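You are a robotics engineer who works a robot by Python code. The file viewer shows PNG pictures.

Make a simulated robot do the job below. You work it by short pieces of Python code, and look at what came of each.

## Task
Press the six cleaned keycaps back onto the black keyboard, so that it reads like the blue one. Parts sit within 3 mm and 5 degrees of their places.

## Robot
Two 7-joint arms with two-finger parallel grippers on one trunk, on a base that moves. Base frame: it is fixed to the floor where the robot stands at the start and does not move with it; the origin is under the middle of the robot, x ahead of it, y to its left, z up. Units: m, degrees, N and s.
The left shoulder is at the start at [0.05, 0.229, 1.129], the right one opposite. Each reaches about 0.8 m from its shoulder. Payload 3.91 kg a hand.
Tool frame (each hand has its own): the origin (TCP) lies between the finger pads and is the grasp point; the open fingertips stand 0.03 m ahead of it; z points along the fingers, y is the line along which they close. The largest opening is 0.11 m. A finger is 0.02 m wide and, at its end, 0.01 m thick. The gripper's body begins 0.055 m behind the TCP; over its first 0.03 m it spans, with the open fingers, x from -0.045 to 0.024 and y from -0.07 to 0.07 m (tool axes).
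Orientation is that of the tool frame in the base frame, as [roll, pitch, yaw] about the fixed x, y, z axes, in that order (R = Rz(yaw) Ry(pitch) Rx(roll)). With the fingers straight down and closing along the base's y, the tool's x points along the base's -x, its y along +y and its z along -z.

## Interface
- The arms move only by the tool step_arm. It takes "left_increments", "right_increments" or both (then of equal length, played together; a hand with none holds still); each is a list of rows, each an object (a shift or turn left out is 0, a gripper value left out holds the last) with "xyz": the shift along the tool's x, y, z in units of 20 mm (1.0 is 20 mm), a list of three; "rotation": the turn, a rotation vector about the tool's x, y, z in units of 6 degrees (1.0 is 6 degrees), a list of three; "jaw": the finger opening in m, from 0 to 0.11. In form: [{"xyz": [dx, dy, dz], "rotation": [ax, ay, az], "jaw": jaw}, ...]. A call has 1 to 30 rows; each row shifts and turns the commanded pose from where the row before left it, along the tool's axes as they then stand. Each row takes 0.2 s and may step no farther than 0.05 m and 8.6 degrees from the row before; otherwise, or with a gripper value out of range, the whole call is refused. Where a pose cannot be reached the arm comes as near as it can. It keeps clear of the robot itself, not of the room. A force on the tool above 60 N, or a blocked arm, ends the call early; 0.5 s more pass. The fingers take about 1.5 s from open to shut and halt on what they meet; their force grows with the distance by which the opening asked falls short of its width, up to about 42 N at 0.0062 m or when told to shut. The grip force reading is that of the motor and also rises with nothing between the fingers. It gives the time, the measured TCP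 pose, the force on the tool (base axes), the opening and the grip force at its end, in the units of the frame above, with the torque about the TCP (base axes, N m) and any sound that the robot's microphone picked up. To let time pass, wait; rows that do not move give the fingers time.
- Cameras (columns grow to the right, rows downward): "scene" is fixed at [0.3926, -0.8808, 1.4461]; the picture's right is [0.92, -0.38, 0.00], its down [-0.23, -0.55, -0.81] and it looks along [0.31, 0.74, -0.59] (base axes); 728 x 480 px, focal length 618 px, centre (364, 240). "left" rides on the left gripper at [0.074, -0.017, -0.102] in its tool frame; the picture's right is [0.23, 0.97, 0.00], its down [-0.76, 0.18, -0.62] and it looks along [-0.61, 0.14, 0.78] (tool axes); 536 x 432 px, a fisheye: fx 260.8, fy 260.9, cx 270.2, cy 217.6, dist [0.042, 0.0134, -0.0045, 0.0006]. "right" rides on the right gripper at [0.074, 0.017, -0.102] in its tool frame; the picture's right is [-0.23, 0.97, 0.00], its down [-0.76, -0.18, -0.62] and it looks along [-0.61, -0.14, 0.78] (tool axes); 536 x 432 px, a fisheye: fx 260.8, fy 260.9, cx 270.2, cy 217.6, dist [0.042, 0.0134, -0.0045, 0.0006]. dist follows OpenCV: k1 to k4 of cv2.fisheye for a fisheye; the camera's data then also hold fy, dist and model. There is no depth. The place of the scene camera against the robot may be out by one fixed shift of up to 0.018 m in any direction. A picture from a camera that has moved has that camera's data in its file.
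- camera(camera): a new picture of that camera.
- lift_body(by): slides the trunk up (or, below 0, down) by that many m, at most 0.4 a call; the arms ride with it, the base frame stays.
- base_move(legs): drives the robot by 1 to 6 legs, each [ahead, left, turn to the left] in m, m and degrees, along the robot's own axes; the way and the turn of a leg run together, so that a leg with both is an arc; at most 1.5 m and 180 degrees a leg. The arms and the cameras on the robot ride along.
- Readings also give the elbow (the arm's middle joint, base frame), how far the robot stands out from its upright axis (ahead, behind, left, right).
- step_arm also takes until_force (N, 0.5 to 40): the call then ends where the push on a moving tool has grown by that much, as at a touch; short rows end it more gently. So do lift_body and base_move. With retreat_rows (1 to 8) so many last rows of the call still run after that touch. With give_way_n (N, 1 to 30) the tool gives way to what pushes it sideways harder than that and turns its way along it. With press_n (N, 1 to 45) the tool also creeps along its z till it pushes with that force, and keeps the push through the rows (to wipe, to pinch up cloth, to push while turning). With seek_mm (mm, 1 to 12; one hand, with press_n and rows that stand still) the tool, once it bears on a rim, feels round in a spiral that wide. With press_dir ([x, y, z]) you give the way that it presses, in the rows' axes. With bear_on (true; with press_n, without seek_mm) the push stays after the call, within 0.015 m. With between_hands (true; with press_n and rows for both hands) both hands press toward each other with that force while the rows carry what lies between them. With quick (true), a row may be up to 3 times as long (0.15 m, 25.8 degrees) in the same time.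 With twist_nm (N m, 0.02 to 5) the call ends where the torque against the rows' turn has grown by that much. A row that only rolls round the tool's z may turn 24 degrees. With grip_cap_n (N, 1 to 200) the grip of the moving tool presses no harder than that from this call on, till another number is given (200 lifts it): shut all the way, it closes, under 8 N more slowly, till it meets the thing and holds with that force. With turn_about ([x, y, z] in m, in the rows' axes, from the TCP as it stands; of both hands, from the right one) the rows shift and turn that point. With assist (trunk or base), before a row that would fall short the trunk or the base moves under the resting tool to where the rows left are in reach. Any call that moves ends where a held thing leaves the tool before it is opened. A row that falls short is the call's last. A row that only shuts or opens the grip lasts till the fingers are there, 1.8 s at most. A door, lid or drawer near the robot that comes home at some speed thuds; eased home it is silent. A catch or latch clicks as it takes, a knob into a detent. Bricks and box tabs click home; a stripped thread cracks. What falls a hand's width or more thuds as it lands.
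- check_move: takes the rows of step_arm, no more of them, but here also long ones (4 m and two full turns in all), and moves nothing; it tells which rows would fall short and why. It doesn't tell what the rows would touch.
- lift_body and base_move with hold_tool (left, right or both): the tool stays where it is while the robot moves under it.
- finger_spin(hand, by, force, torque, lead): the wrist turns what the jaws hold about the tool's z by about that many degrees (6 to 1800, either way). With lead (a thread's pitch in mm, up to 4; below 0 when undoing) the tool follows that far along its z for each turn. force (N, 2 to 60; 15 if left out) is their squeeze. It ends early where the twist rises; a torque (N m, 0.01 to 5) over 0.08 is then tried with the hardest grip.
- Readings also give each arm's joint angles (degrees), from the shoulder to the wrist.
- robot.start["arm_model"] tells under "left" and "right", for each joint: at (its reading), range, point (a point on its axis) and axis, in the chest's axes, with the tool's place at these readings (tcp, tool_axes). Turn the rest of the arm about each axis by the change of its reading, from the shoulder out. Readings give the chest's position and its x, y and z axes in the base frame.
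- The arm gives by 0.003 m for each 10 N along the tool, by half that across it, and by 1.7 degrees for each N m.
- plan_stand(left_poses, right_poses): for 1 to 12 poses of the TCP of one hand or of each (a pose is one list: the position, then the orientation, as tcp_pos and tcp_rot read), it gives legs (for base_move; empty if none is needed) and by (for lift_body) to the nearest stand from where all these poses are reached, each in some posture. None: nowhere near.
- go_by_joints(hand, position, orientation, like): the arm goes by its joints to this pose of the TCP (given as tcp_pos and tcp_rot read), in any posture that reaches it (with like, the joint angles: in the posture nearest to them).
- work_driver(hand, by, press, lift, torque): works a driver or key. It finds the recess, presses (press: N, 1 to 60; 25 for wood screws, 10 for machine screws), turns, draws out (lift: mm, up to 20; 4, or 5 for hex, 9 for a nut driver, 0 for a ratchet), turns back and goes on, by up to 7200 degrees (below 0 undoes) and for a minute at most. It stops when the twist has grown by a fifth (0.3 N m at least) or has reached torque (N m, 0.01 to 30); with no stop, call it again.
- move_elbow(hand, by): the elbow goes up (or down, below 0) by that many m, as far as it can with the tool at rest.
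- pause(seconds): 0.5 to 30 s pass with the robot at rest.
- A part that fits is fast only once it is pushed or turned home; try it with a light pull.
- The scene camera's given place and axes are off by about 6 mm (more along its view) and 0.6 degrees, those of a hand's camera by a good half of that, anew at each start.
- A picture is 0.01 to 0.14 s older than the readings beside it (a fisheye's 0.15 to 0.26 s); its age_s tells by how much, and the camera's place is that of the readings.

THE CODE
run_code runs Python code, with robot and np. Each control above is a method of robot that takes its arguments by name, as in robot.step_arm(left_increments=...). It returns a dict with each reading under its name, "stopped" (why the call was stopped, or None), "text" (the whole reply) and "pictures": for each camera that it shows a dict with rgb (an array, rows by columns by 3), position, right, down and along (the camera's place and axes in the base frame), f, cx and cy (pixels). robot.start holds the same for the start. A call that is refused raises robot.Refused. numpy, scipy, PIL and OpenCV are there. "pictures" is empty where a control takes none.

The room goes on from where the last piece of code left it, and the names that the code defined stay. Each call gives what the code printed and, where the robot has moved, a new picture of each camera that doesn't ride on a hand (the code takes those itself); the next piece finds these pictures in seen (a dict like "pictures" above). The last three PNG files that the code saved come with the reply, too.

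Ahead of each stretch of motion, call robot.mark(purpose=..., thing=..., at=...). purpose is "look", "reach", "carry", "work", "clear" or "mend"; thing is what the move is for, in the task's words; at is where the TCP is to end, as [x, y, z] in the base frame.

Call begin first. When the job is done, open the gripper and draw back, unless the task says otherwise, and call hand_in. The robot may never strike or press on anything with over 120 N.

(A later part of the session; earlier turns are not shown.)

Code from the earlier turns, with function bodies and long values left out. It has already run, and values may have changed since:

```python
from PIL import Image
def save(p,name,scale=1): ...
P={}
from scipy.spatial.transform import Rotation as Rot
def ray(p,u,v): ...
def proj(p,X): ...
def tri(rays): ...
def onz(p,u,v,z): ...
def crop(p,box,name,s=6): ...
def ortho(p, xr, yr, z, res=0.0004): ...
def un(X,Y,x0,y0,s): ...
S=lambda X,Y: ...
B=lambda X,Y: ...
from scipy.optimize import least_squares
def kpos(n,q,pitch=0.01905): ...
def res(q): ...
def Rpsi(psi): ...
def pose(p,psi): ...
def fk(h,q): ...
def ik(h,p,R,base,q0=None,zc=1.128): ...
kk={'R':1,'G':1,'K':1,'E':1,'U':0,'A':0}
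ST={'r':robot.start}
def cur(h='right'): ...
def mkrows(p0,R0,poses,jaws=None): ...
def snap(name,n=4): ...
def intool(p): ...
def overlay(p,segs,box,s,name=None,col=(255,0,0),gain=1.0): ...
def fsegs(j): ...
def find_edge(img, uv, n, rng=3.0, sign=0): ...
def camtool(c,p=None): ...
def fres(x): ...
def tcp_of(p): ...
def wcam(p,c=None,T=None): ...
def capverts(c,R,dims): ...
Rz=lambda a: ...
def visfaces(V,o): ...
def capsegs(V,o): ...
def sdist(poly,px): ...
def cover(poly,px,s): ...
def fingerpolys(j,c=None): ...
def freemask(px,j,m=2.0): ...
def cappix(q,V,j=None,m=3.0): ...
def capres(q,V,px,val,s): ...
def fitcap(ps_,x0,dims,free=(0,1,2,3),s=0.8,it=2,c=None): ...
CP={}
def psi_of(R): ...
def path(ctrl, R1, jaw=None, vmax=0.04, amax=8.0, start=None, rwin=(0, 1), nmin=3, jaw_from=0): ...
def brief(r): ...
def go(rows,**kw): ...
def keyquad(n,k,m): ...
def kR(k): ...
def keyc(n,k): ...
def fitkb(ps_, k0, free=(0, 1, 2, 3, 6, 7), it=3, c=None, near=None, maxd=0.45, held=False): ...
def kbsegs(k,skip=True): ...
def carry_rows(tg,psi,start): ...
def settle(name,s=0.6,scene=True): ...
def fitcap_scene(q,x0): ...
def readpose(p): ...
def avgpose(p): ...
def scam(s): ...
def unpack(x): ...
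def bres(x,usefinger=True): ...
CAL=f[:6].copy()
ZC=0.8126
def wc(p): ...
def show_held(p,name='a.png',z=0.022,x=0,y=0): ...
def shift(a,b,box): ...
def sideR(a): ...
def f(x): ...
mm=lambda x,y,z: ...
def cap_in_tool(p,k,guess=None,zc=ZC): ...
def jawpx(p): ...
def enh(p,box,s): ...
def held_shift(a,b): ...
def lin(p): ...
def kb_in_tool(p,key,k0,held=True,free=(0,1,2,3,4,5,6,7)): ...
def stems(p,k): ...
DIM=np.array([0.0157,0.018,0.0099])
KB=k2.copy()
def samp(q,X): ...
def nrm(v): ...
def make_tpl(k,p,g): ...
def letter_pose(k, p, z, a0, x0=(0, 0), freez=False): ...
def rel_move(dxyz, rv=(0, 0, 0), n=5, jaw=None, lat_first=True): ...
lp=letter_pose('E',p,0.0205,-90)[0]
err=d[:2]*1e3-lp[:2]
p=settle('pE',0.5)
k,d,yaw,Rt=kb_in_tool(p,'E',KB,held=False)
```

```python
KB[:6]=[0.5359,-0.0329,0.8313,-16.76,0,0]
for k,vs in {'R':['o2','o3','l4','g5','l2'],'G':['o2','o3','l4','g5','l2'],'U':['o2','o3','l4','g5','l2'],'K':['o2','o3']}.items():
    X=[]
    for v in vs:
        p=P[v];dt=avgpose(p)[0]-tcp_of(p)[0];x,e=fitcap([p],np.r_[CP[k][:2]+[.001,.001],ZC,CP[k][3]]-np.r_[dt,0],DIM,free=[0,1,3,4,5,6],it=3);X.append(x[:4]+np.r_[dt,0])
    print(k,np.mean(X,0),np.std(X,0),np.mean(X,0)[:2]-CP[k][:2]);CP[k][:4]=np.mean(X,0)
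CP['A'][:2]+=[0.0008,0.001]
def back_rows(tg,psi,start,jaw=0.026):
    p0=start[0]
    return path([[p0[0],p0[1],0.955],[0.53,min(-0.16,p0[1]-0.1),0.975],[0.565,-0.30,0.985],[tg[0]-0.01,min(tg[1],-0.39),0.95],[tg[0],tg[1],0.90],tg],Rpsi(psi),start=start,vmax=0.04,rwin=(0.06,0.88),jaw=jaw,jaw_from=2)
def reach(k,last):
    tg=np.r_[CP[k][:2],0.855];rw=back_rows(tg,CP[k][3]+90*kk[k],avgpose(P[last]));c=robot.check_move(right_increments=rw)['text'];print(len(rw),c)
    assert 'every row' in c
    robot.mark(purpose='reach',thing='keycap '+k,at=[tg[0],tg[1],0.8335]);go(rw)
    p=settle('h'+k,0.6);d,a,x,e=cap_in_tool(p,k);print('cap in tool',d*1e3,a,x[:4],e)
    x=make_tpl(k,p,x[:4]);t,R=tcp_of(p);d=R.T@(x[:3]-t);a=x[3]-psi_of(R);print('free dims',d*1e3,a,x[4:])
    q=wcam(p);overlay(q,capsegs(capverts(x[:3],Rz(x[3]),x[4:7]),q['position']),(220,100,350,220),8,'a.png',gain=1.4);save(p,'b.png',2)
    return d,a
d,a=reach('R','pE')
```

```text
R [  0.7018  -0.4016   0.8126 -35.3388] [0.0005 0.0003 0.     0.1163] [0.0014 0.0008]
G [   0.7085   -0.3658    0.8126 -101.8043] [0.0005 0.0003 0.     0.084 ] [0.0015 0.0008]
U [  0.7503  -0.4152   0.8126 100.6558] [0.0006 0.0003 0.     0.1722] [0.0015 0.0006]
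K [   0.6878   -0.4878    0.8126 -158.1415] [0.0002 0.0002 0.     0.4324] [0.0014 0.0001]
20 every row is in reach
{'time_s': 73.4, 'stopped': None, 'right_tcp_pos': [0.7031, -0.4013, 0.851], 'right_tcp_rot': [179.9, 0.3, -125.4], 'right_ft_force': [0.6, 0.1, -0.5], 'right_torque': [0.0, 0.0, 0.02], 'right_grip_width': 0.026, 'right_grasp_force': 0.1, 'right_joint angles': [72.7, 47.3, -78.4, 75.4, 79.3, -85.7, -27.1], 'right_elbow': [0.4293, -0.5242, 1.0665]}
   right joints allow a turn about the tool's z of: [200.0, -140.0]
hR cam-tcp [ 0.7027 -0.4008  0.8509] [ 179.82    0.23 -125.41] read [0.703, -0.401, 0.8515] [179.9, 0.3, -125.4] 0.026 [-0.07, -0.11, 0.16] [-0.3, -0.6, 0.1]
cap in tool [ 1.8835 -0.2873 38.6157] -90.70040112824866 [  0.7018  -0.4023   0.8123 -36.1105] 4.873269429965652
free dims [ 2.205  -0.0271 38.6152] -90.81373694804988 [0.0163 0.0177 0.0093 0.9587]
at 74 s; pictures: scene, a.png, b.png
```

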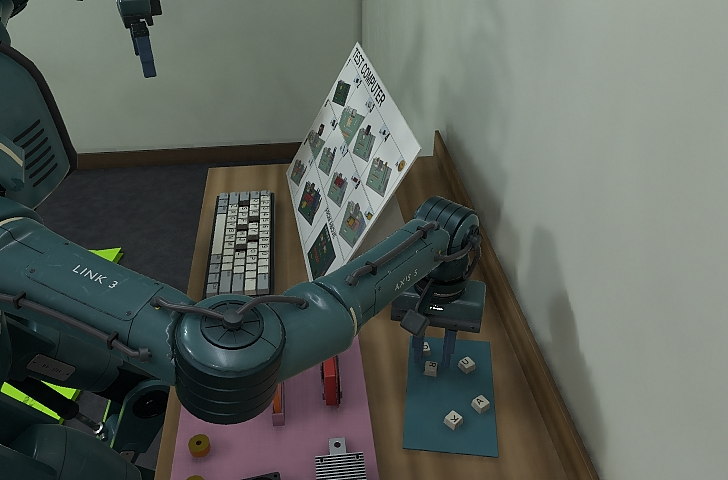

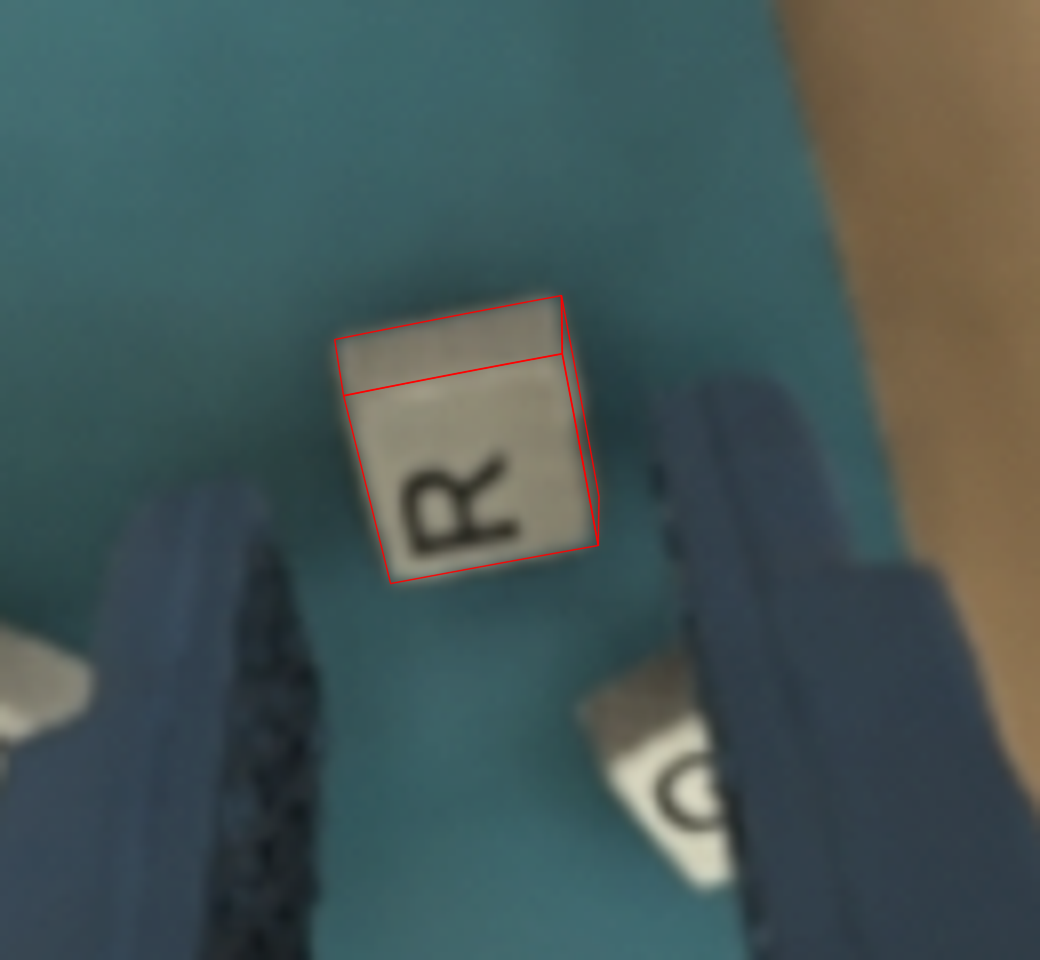

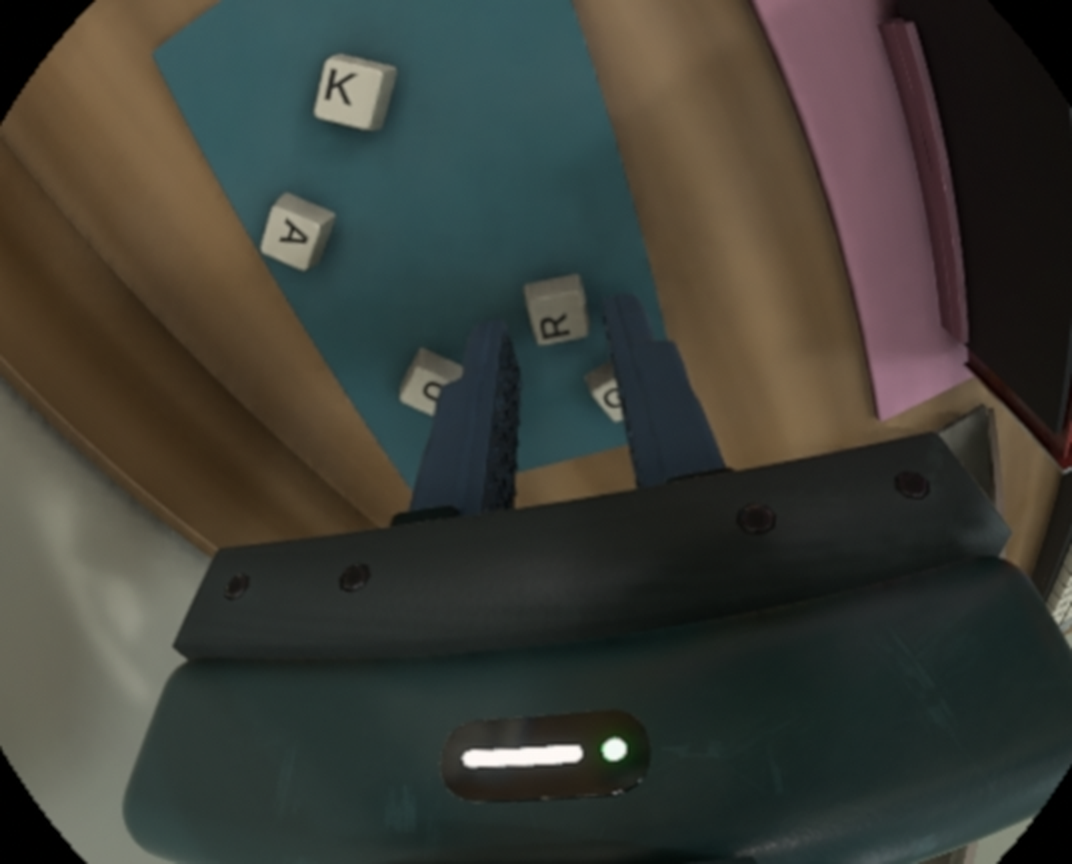

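```python
HZ={}
def grasp(k,d,a):
    a0=-90*kk[k]
    go(rel_move([d[0]*1e3-0.3,d[1]*1e3+0.4,d[2]*1e3-20.8],rv=(0,0,-((a-a0+180)%360-180)),n=6,jaw=0.024),until_force=3)
    p=settle('g'+k,0.5);z=np.clip(0.5*(avgpose(p)[0][2]-ZC)+0.5*0.0208,0.0203,1);lp=letter_pose(k,p,z,a0);print('z',z,lp,letter_pose(k,p,z,a0,freez=True));ia=show_held(p,None,z=z);HZ[k]=z
    if abs(lp[0][1]+0.45)<1.3 and abs(lp[0][0])<2 and z<0.0216:
        go([{'jaw':0.020},{'jaw':0.0156}])
        p=settle('c'+k,0.5);print(ST['r']['right_grasp_force'],letter_pose(k,p,z,a0));ia=np.hstack([ia,show_held(p,None,z=z)])
    Image.fromarray(ia).save('a.png')
grasp('R',d,a)
```

```text
{'time_s': 75.5, 'stopped': None, 'right_tcp_pos': [0.6991, -0.4031, 0.8357], 'right_tcp_rot': [179.9, 0.2, -126.0], 'right_ft_force': [0.3, -1.1, 0.0], 'right_torque': [0.02, 0.01, -0.04], 'right_grip_width': 0.0228, 'right_grasp_force': 0.0, 'right_joint angles': [71.0, 47.4, -78.6, 75.1, 78.6, -83.9, -26.9], 'right_elbow': [0.4279, -0.5214, 1.0611]}
   right joints allow a turn about the tool's z of: [200.0, -140.0]
gR cam-tcp [ 0.7009 -0.4037  0.8359] [ 179.8     0.25 -125.94] read [0.6991, -0.403, 0.8357] [179.9, 0.2, -126.0] 0.0228 [-0.26, -0.07, -0.25] [0.1, -0.6, -0.6]
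z 0.02199234403133086 (array([-0.96, -0.4 , -0.34]), np.float64(0.989)) (array([-1.15, -0.43, -0.37,  0.32]), np.float64(0.989))
at 76 s; pictures: scene, a.png
```

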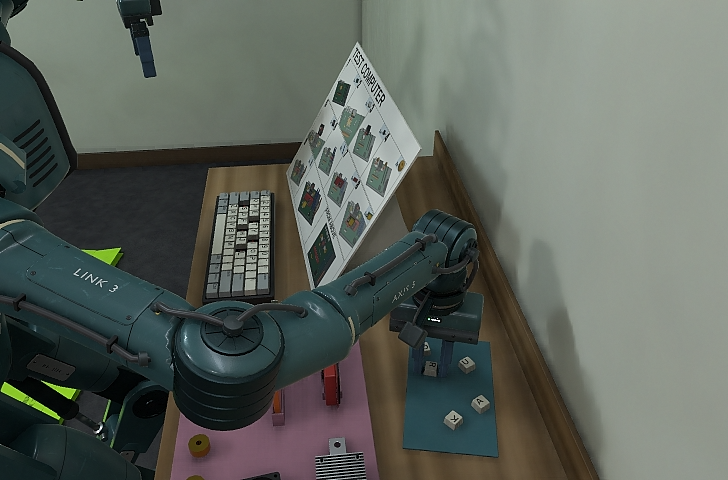

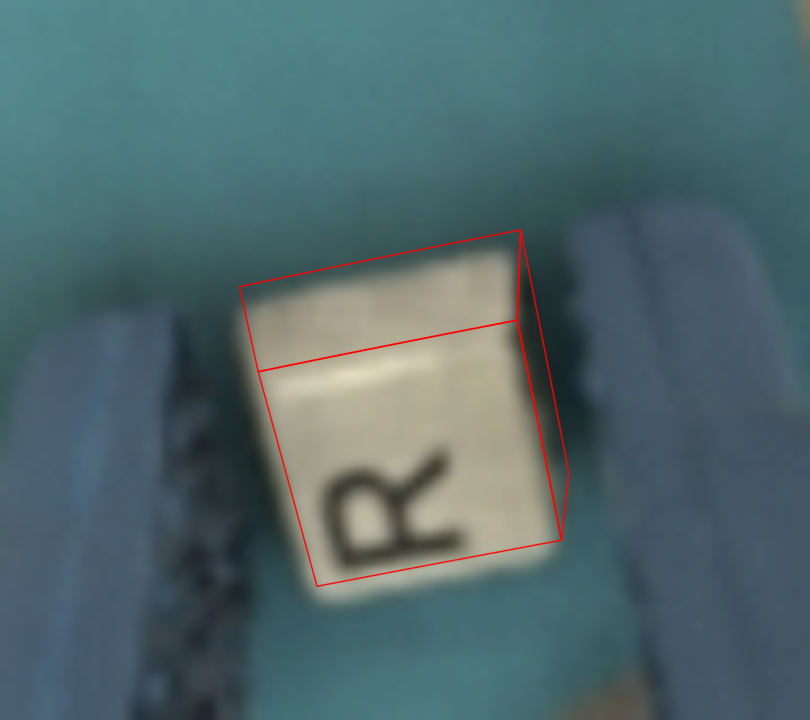

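```python
def capobs(p,ks):
    out={};dt=avgpose(p)[0]-tcp_of(p)[0]
    for k in ks:
        x,e=fitcap([p],CP[k][:4]-np.r_[dt,0],DIM,free=[0,1,3,4,5,6],it=3);out[k]=proj(wcam(p),x[:3])[0]
    return out
def height_by_caps(p,ks,extra=None):
    ob=capobs(p,ks)
    if extra: ob.update(extra)
    t,R=avgpose(p)
    def f(x):
        q=wcam(p,None,(t+x[:3],Rot.from_rotvec(x[3:]).as_matrix()@R))
        return np.r_[np.concatenate([(proj(q,np.r_[CP[k][:2],ZC])[0]-uv)/0.5 for k,uv in ob.items()]),x[:3]/[0.002,0.002,0.0006],x[3:]/0.003]
    o=least_squares(f,np.zeros(6),x_scale=1e-3);print('pose corr',o.x[:3]*1e3,np.degrees(o.x[3:]),o.fun[:-6].round(1));return t[2]+o.x[2]-ZC
CP['A'][2]=ZC
ex={'R':proj(camtool(CAL),[-0.00096,-0.0004,0.022])[0]}
print(height_by_caps(P['hR'],'KAR'),height_by_caps(P['gR'],'KA',ex))
```

```text
pose corr [-0.2048  0.5123  0.3395] [0.0223 0.0514 0.0178] [-1.5 -0.7  1.5 -0.3  0.2  1.1]
pose corr [ 0.2911  0.4929 -0.021 ] [0.0491 0.0649 0.0348] [-1.4 -0.4  1.9 -0.4 -0.2  0.8]
0.0389631389876367 0.023163641805856616
at 76 s; pictures: none, as the robot has not moved
```

```python
def close_on(k,name=None):
    a0=-90*kk[k]
    p=settle('g'+k,0.5);z=max(avgpose(p)[0][2]-ZC,0.0203);lp=letter_pose(k,p,z,a0);print('z',z,lp,letter_pose(k,p,z,a0,freez=True));ia=show_held(p,None,z=z);HZ[k]=z
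    if abs(lp[0][1]+0.45)<1.3 and abs(lp[0][0])<2.2 and z<0.0217:
        go([{'jaw':0.0195},{'jaw':0.0156}])
        p=settle('c'+k,0.5);print(ST['r']['right_grasp_force'],letter_pose(k,p,z,a0));ia=np.hstack([ia,show_held(p,None,z=z)])
    Image.fromarray(ia).save('a.png')
go([{'xyz':mm(-0.5,0,0.9)},{'xyz':mm(-0.5,0,0.9)},{'xyz':mm(0,0,0.6)}],until_force=3)
close_on('R')
```

```text
{'time_s': 76.9, 'stopped': None, 'right_tcp_pos': [0.7014, -0.4015, 0.8323], 'right_tcp_rot': [179.9, 0.2, -126.0], 'right_ft_force': [-0.2, -0.4, 1.4], 'right_torque': [0.0, 0.04, -0.03], 'right_grip_width': 0.0228, 'right_grasp_force': 0.0, 'right_joint angles': [70.8, 47.2, -78.7, 74.9, 78.4, -83.7, -26.9], 'right_elbow': [0.426, -0.5236, 1.06]}
   right joints allow a turn about the tool's z of: [200.0, -140.0]
gR cam-tcp [ 0.701  -0.4017  0.8326] [ 179.95    0.14 -125.97] read [0.7014, -0.4014, 0.8323] [179.9, 0.2, -126.0] 0.0228 [-0.37, -0.15, 0.3] [-0.3, -0.8, 0.9]
z 0.0203 (array([-0.79, -0.68, -0.24]), np.float64(0.991)) (array([-0.58, -0.64, -0.19, -0.35]), np.float64(0.992))
{'time_s': 78.0, 'stopped': None, 'right_tcp_pos': [0.7019, -0.4022, 0.8339], 'right_tcp_rot': [-180.0, 0.2, -126.0], 'right_ft_force': [-1.4, 0.2, 2.8], 'right_torque': [-0.01, -0.06, -0.02], 'right_grip_width': 0.0178, 'right_grasp_force': 9.4, 'right_joint angles': [70.9, 47.2, -78.6, 75.0, 78.4, -83.8, -26.7], 'right_elbow': [0.4299, -0.5218, 1.0607]}
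   right_mean force: [-0.12, -0.77, 1.35]
   right joints allow a turn about the tool's z of: [200.0, -140.0]
cR cam-tcp [ 0.7021 -0.4022  0.8345] [ 179.59    0.06 -125.97] read [0.7021, -0.4023, 0.8339] [179.6, 0.2, -125.9] 0.0175 [-0.67, -0.43, 3.6] [-0.8, 0.1, 3.0]
12.2 (array([ 0.07, -0.05, -0.46]), np.float64(0.989))
at 79 s; pictures: scene, a.png
```

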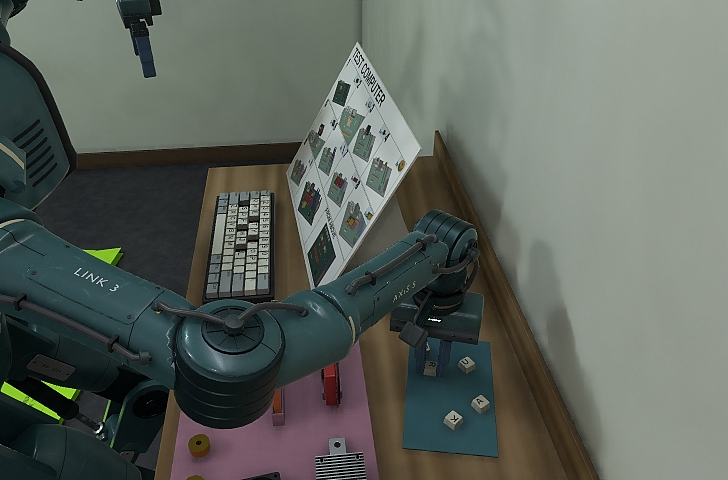

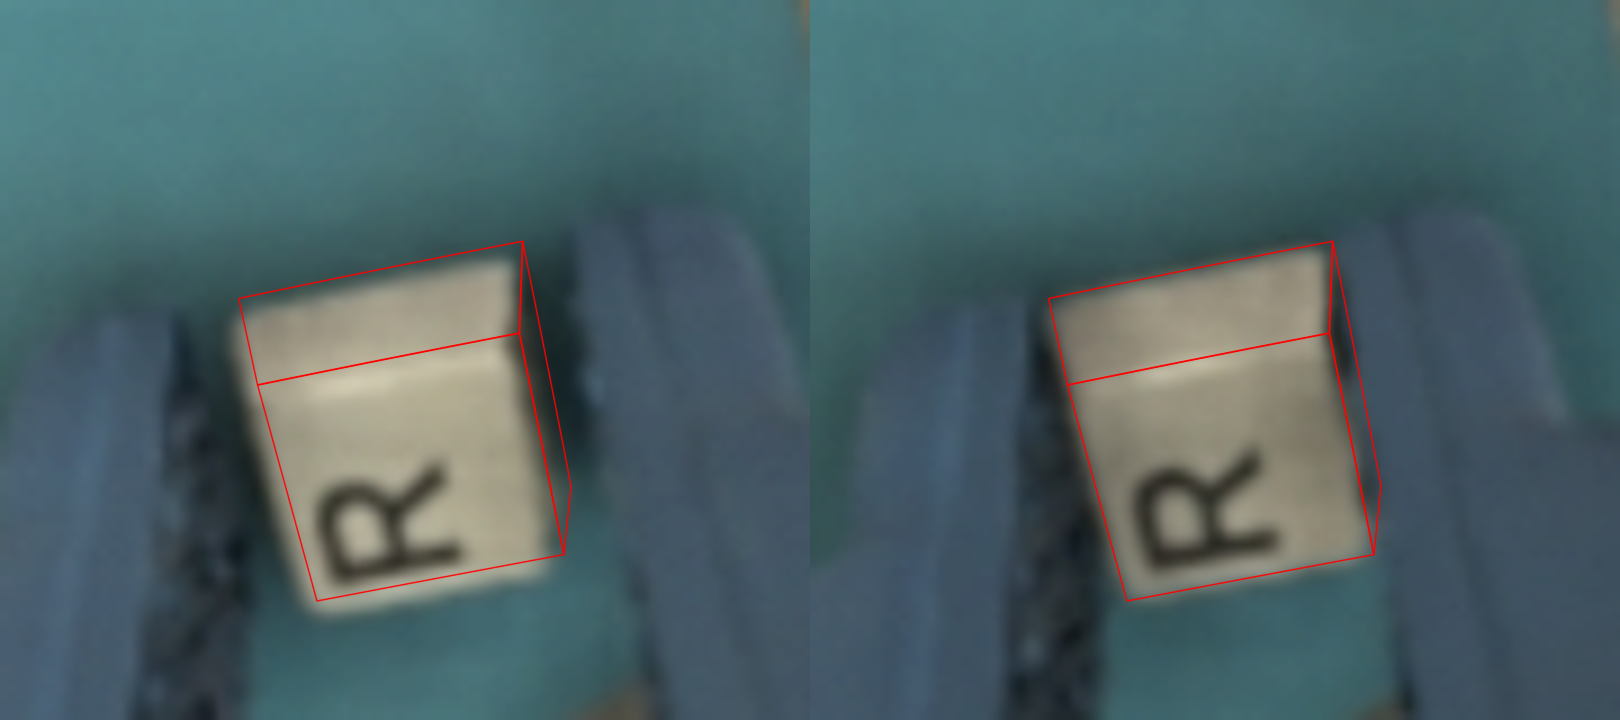

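```python
robot.mark(purpose='carry',thing='keycap R',at=(keyc('R',KB)+[0,0,0.0305]).tolist())
go([{'xyz':mm(0,0,-d)} for d in (1,1.5,2,3,3,2)])
p=snap('lR');ia=show_held(p,'a.png',z=0.0218);print(letter_pose('R',P['cR'],0.0218,-90),letter_pose('R',p,0.0218,-90),letter_pose('R',p,0.0218,-90,freez=True))
```

```text
{'time_s': 80.0, 'stopped': None, 'right_tcp_pos': [0.7028, -0.4043, 0.8446], 'right_tcp_rot': [179.6, 0.1, -125.9], 'right_ft_force': [0.3, 0.2, -0.1], 'right_torque': [0.0, 0.0, 0.04], 'right_grip_width': 0.0175, 'right_grasp_force': 12.0, 'right_joint angles': [71.8, 47.3, -78.1, 74.9, 79.0, -85.3, -27.1], 'right_elbow': [0.4284, -0.523, 1.062]}
   right joints allow a turn about the tool's z of: [200.0, -140.0]
(array([-0.83, -0.21, -0.65]), np.float64(0.989)) (array([-0.84, -0.21, -0.67]), np.float64(0.989)) (array([-0.49, -0.15, -0.59, -0.58]), np.float64(0.989))
at 80 s; pictures: scene, a.png
```

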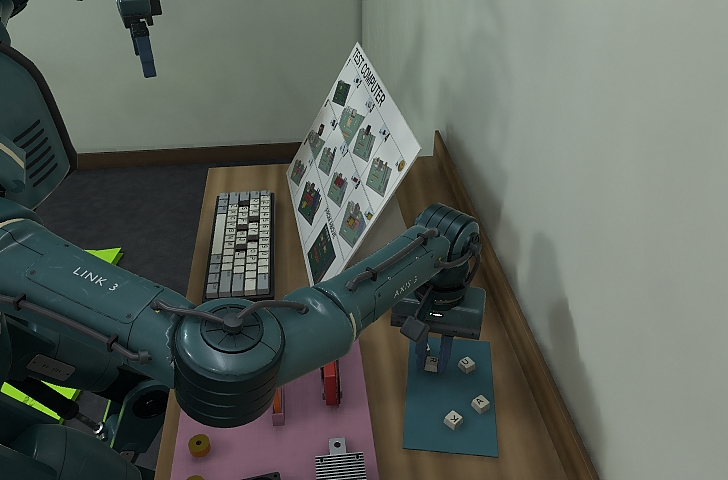

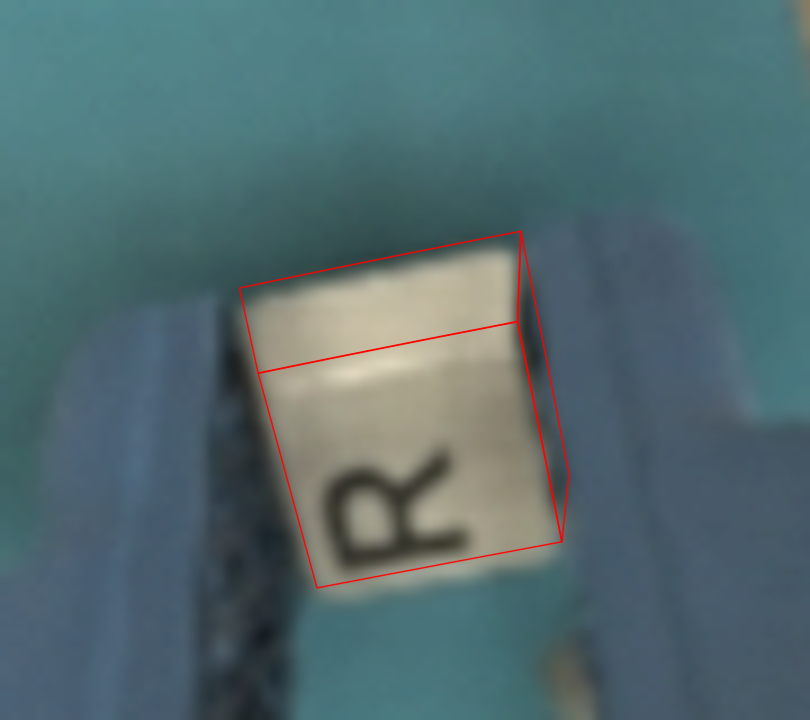

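```python
HZ['R']=0.0216
def measure(k,name,s=0.6):
    p=settle(name,s);kb,d,yaw,Rt=kb_in_tool(p,k,KB);lp,c=letter_pose(k,p,HZ[k],-90*kk[k]);err=np.r_[d[:2]*1e3-lp[:2],d[2]*1e3-30.25]
    print('cap',lp,c,'=> to go mm',err.round(2),'yaw',round(yaw,2));q=wcam(p);overlay(q,kbsegs(kb,False),(200,70,360,220),7,'b.png',gain=1.3);return err,yaw
def carry(k,last):
    tg=keyc(k,KB)+[0,0,0.043];rw=carry_rows(tg,KB[3]+90*kk[k],avgpose(P[last]));c=robot.check_move(right_increments=rw)['text'];print(len(rw),c);assert 'every row' in c
    go(rw);return measure(k,'k'+k)
go([{'xyz':mm(0,0,-d)} for d in (5,8,4)])
p=snap('lR2');lp=letter_pose('R',p,0.0218,-90);print(lp)
if ST['r']['right_grip_width']>0.0168 and abs(lp[0][0]+0.83)<0.3:
    err,yaw=carry('R','lR2')
```

```text
{'time_s': 80.9, 'stopped': None, 'right_tcp_pos': [0.7006, -0.4027, 0.8622], 'right_tcp_rot': [179.7, 0.1, -125.9], 'right_ft_force': [-0.8, -0.3, 0.1], 'right_torque': [0.06, -0.01, 0.02], 'right_grip_width': 0.0175, 'right_grasp_force': 11.6, 'right_joint angles': [73.2, 47.8, -77.3, 76.0, 79.6, -87.5, -26.6], 'right_elbow': [0.4287, -0.5228, 1.0724]}
   right joints allow a turn about the tool's z of: [200.0, -140.0]
(array([-0.83, -0.21, -0.74]), np.float64(0.989))
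19 every row is in reach
{'time_s': 85.1, 'stopped': None, 'right_tcp_pos': [0.5698, 0.0076, 0.873], 'right_tcp_rot': [180.0, 0.1, -107.0], 'right_ft_force': [-0.2, 0.2, -0.8], 'right_torque': [0.0, -0.04, -0.01], 'right_grip_width': 0.0175, 'right_grasp_force': 12.4, 'right_joint angles': [77.6, 0.1, -87.6, 83.6, 77.4, -90.9, 10.4], 'right_elbow': [0.5149, -0.2867, 1.0647]}
   right joints allow a turn about the tool's z of: [170.0, -180.0]
kR cam-tcp [0.5687 0.0079 0.8735] [-179.95    0.11 -107.09] read [0.5697, 0.0075, 0.8731] [179.9, 0.1, -107.0] 0.0175 [0.18, -0.35, 0.19] [0.0, 0.7, -0.3]
kb [  0.5352  -0.0326   0.8315 -16.7341  -0.0688   0.221    0.0017   0.9019] 8.5 25 | key in tool mm [ 0.84  1.34 42.04] yaw -0.36 normal [-0.18 -0.27]
cap [-0.75 -0.19 -1.  ] 0.976 => to go mm [ 1.59  1.53 11.79] yaw -0.36
at 86 s; pictures: scene, b.png
```

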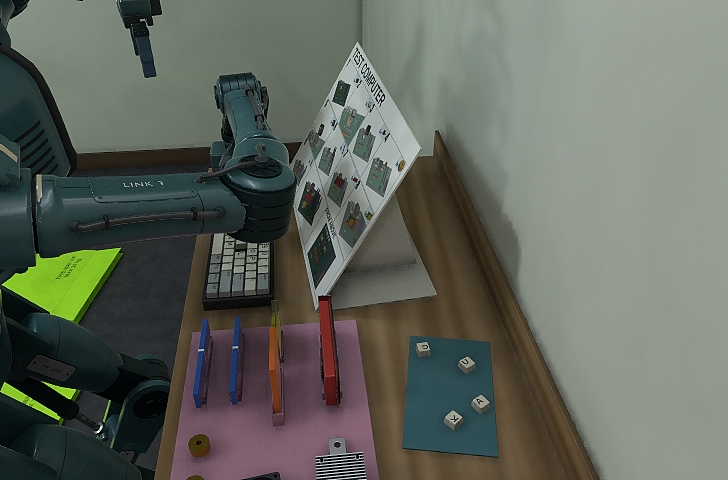

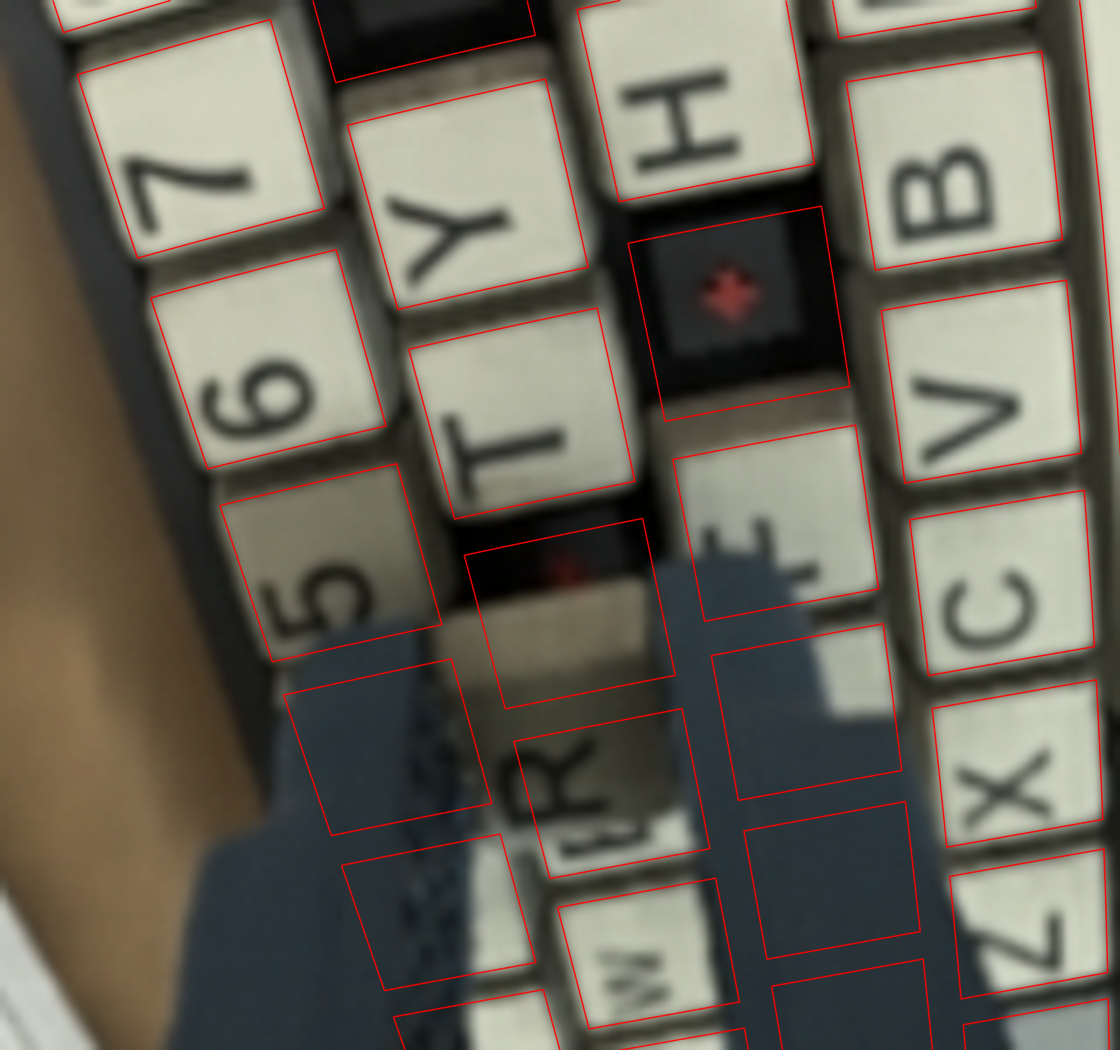

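```python
go(rel_move([err[0],err[1],err[2]-0.8],rv=(0,0,yaw),n=6),until_force=2.5)
err,yaw=measure('R','kR2',0.8)
```

```text
{'time_s': 87.2, 'stopped': None, 'right_tcp_pos': [0.5692, 0.0066, 0.861], 'right_tcp_rot': [180.0, 0.1, -106.5], 'right_ft_force': [-0.2, 1.0, 0.4], 'right_torque': [0.03, 0.05, -0.01], 'right_grip_width': 0.0175, 'right_grasp_force': 12.1, 'right_joint angles': [76.6, 0.4, -88.4, 83.8, 76.5, -90.0, 10.0], 'right_elbow': [0.5175, -0.2876, 1.0557]}
   right joints allow a turn about the tool's z of: [170.0, -180.0]
kR2 cam-tcp [0.5695 0.0061 0.8609] [-179.89    0.05 -106.51] read [0.5691, 0.0067, 0.8611] [180.0, 0.1, -106.4] 0.0175 [0.39, -0.05, -0.27] [-0.3, 1.0, 0.1]
kb [  0.5376  -0.033    0.8299 -16.6561  -0.0302   0.0876   0.0017   0.9416] 9.3 22 | key in tool mm [-0.98  0.31 31.01] yaw 0.15 normal [-0.08 -0.2 ]
cap [-0.76 -0.19 -0.9 ] 0.978 => to go mm [-0.22  0.5   0.76] yaw 0.15
at 88 s; pictures: scene, b.png
```

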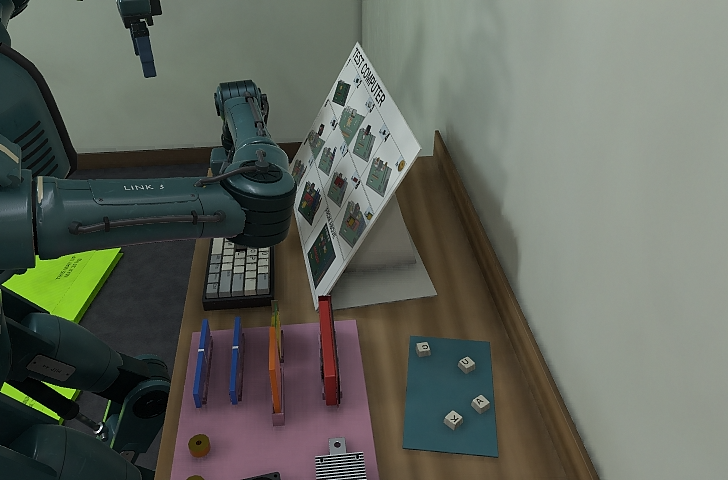

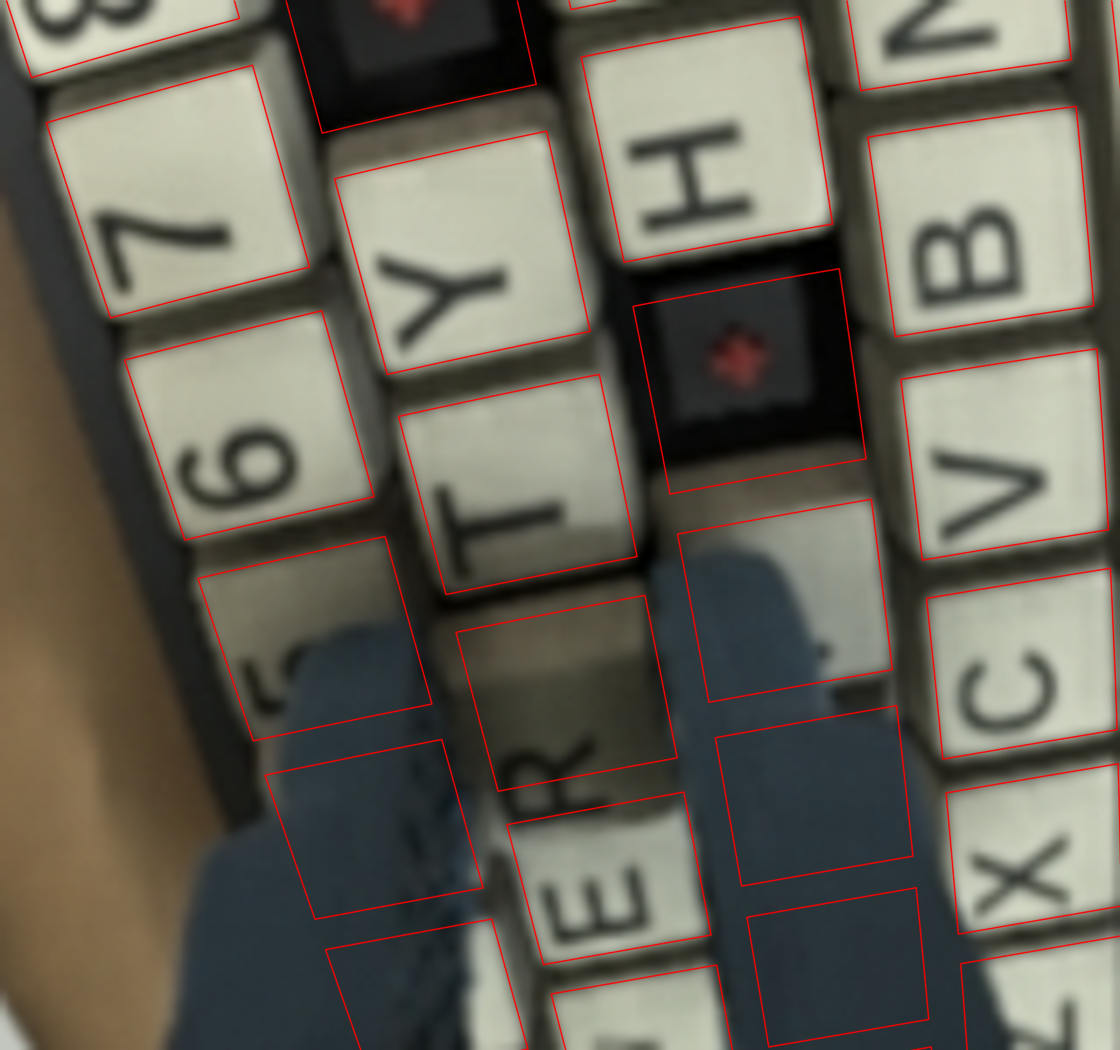

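```python
def release(k):
    go([{'jaw':0.021}])
    p=settle('r'+k,0.5);kb,d,yaw,Rt=kb_in_tool(p,k,KB);lp,c=letter_pose(k,p,d[2]-0.0026,-90*kk[k]);print('if 2.6 mm proud: off by',lp[:2]-d[:2]*1e3,lp[2],c,letter_pose(k,p,d[2]-0.0026,-90*kk[k],freez=True))
    Image.fromarray(enh(p,(210,90,350,220),8)).save('a.png');return d,lp[:2]-d[:2]*1e3,c
dk,o_,c=release('R')
```

```text
{'time_s': 88.6, 'stopped': None, 'right_tcp_pos': [0.5691, 0.0067, 0.8611], 'right_tcp_rot': [180.0, 0.1, -106.4], 'right_ft_force': [0.2, 0.0, 0.4], 'right_torque': [-0.04, -0.01, 0.0], 'right_grip_width': 0.0215, 'right_grasp_force': 0.0, 'right_joint angles': [76.6, 0.4, -88.4, 83.8, 76.5, -90.0, 10.0], 'right_elbow': [0.5175, -0.2876, 1.0557]}
   right_mean force: [0.18, 0.12, 0.01]
   right joints allow a turn about the tool's z of: [170.0, -180.0]
rR cam-tcp [0.5695 0.0061 0.8609] [-179.89    0.05 -106.5 ] read [0.5691, 0.0067, 0.8611] [180.0, 0.1, -106.4] 0.0215 [0.13, 0.14, 0.03] [0.5, 0.4, -0.3]
kb [  0.5376  -0.0331   0.8299 -16.6597  -0.0405   0.0354   0.0017   0.9382] 8.3 23 | key in tool mm [-0.97  0.29 31.05] yaw 0.16 normal [-0.09 -0.14]
if 2.6 mm proud: off by [1.0898 0.1316] 0.48 0.976 (array([-1.31,  0.18,  0.16,  2.52]), np.float64(0.98))
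at 89 s; pictures: scene, a.png
```

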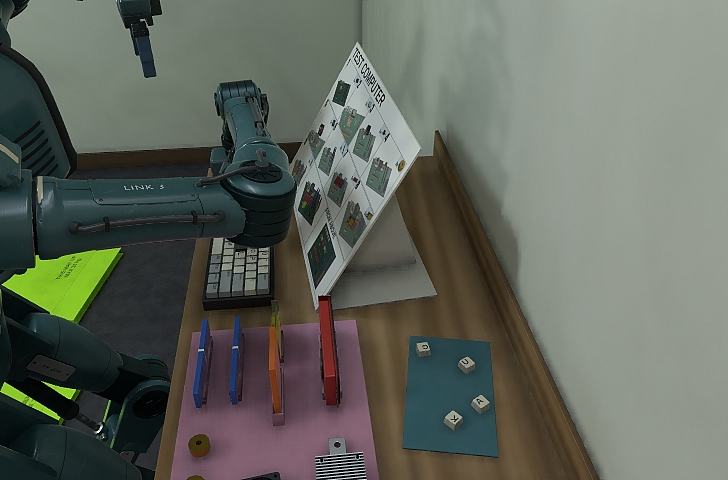

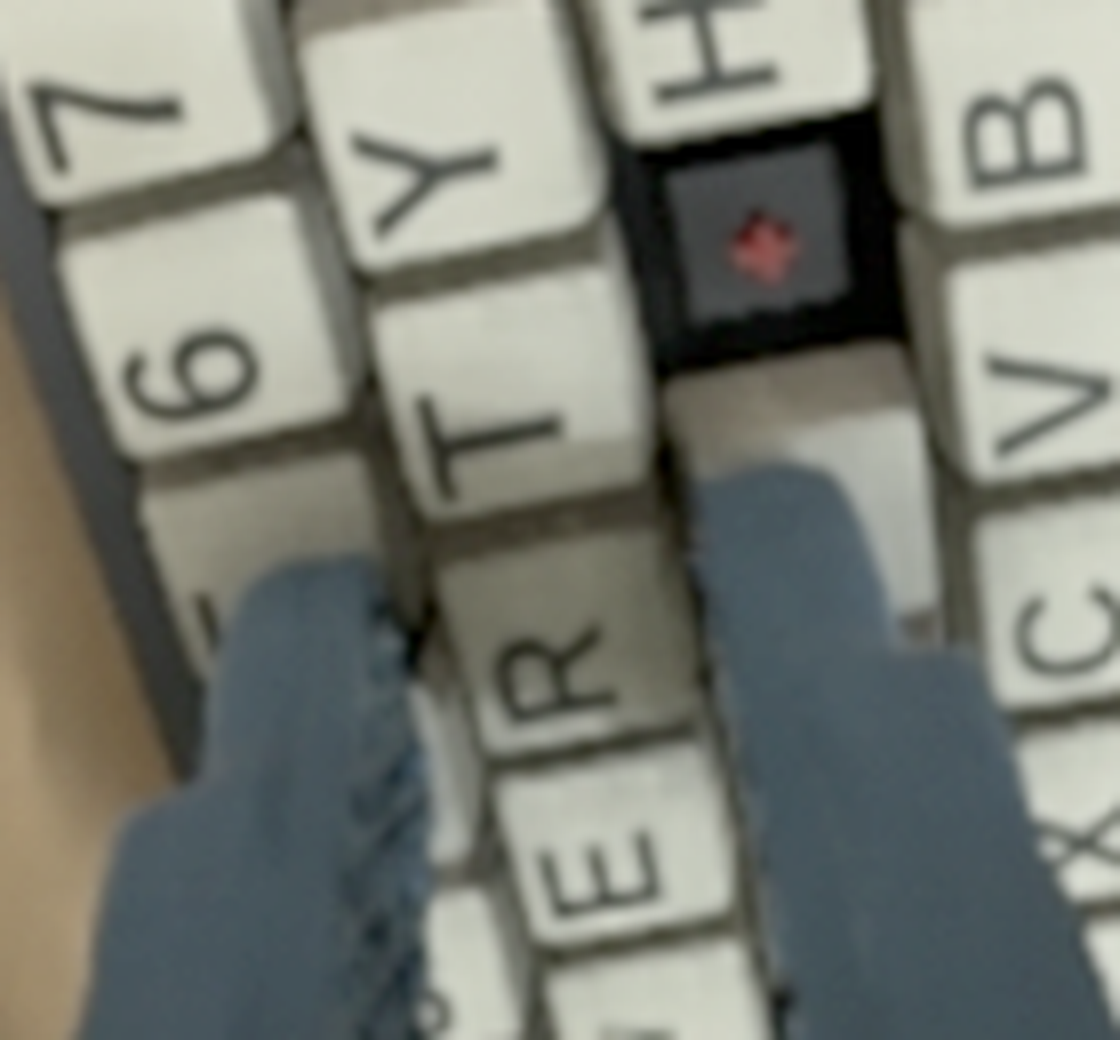

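```python
def press(k,d):
    robot.mark(purpose='work',thing='keycap '+k,at=(keyc(k,KB)+[0,0,0.030]).tolist())
    up=5.5-(d[2]*1e3-30.25)
    go([{'xyz':mm(0,0,-up*0.5)},{'xyz':mm(d[0]*500,d[1]*500+0.2,-up*0.4)},{'xyz':mm(d[0]*500,d[1]*500+0.2,-up*0.1)},{'jaw':0.0}])
    r=go([{'xyz':mm(0,0,1.5)}]*2+[{'xyz':mm(0,0,1.0)}]*11,until_force=12)
    p=settle('p'+k,0.5);kb_in_tool(p,k,KB,held=False);Image.fromarray(enh(p,(210,90,350,220),8)).save('a.png');return 'snap' in r['text']
ok=press('R',dk)
```

```text
{'time_s': 90.7, 'stopped': None, 'right_tcp_pos': [0.5669, 0.0082, 0.8661], 'right_tcp_rot': [-179.9, 0.0, -106.5], 'right_ft_force': [0.0, 0.4, 0.0], 'right_torque': [0.01, -0.03, 0.02], 'right_grip_width': 0.0001, 'right_grasp_force': 28.5, 'right_joint angles': [76.9, 0.2, -88.1, 83.9, 76.7, -90.4, 10.2], 'right_elbow': [0.5126, -0.2907, 1.0591]}
   right joints allow a turn about the tool's z of: [170.0, -180.0]
{'time_s': 93.4, 'stopped': "stopped in row 11 (right hand): the force on the tool changed by as much as was asked; the commanded pose now lies on the row's line, as far along as the tool got", 'right_tcp_pos': [0.5686, 0.007, 0.8619], 'right_tcp_rot': [-179.9, 0.0, -106.4], 'right_ft_force': [-0.8, -0.2, 0.7], 'right_torque': [0.0, -0.01, 0.0], 'right_grip_width': 0.0001, 'right_grasp_force': 29.7, 'right_joint angles': [76.4, 0.1, -88.3, 83.6, 76.2, -90.1, 10.0], 'right_elbow': [0.5165, -0.2886, 1.0592]}
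   right joints allow a turn about the tool's z of: [170.0, -180.0]
   heard: snap
   stopped in row 11 (right hand): the force on the tool changed by as much as was asked; the commanded pose now lies on the row's line, as far along as the tool got
pR cam-tcp [0.568  0.007  0.8614] [ 179.98    0.05 -106.55] read [0.5686, 0.0072, 0.8614] [180.0, 0.0, -106.5] 0.0001 [-0.16, 0.45, 0.26] [-0.3, 0.6, -0.3]
kb [  0.5362  -0.0333   0.8313 -16.6984  -0.1021   0.295    0.0017   0.9189] 8.3 22 | key in tool mm [ 0.11 -0.16 30.29] yaw 0.15 normal [-0.15 -0.28]
at 94 s; pictures: scene, a.png
```

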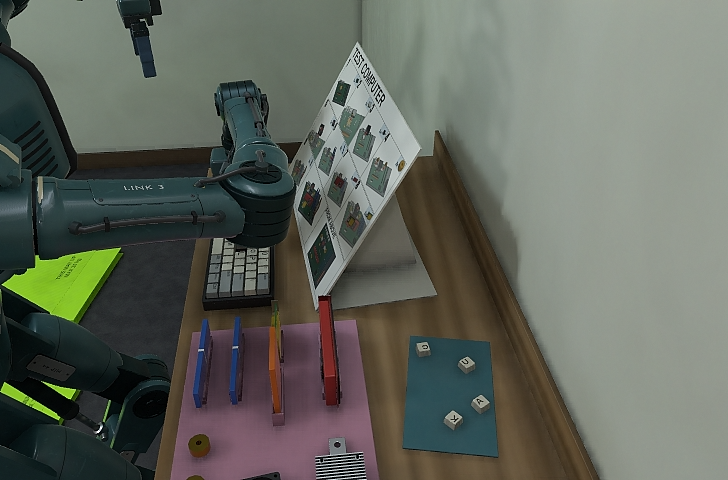

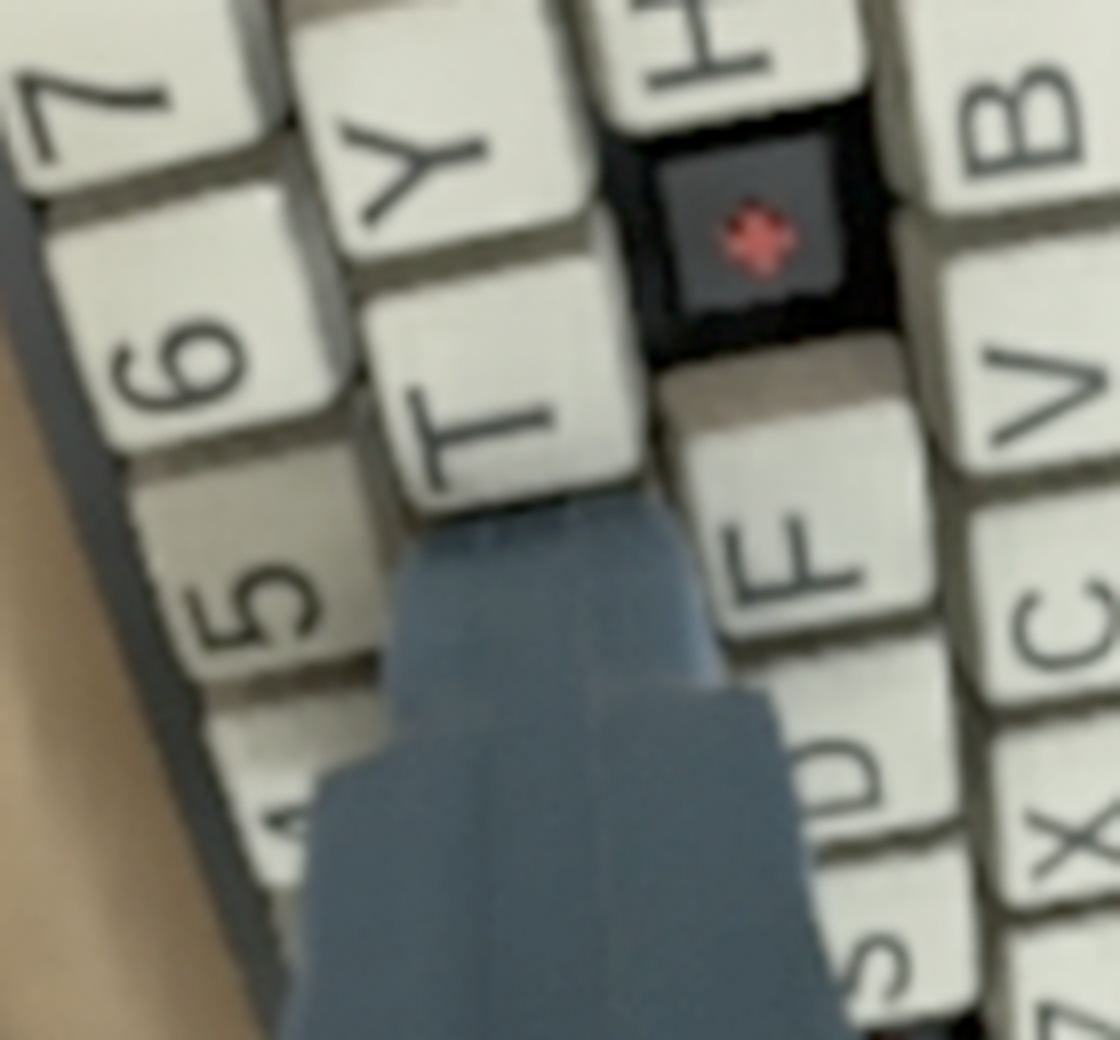

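```python
d,a=reach('G','pR')
```

```text
19 every row is in reach
{'time_s': 98.2, 'stopped': None, 'right_tcp_pos': [0.7073, -0.365, 0.855], 'right_tcp_rot': [-179.9, 0.0, 168.1], 'right_ft_force': [0.0, 0.0, 0.1], 'right_torque': [0.0, 0.0, -0.01], 'right_grip_width': 0.0258, 'right_grasp_force': 0.1, 'right_joint angles': [74.2, 43.4, -79.8, 76.0, 79.0, -86.6, 44.1], 'right_elbow': [0.4422, -0.5048, 1.0686]}
   right joints allow a turn about the tool's z of: [130.0, -210.0]
hG cam-tcp [ 0.708  -0.364   0.8554] [-179.93    0.02  168.06] read [0.7086, -0.3636, 0.8553] [-179.9, 0.1, 168.1] 0.0258 [-0.02, 0.11, 0.18] [-1.0, 0.0, 0.3]
cap in tool [-0.9275 -1.4281 42.7767] -90.0365924259616 [   0.7086   -0.3656    0.8127 -101.9716] 4.989989127343065
free dims [-0.7235 -1.2899 42.7765] -90.04894425856126 [0.0161 0.0177 0.0098 0.9834]
at 99 s; pictures: scene, a.png, b.png
```

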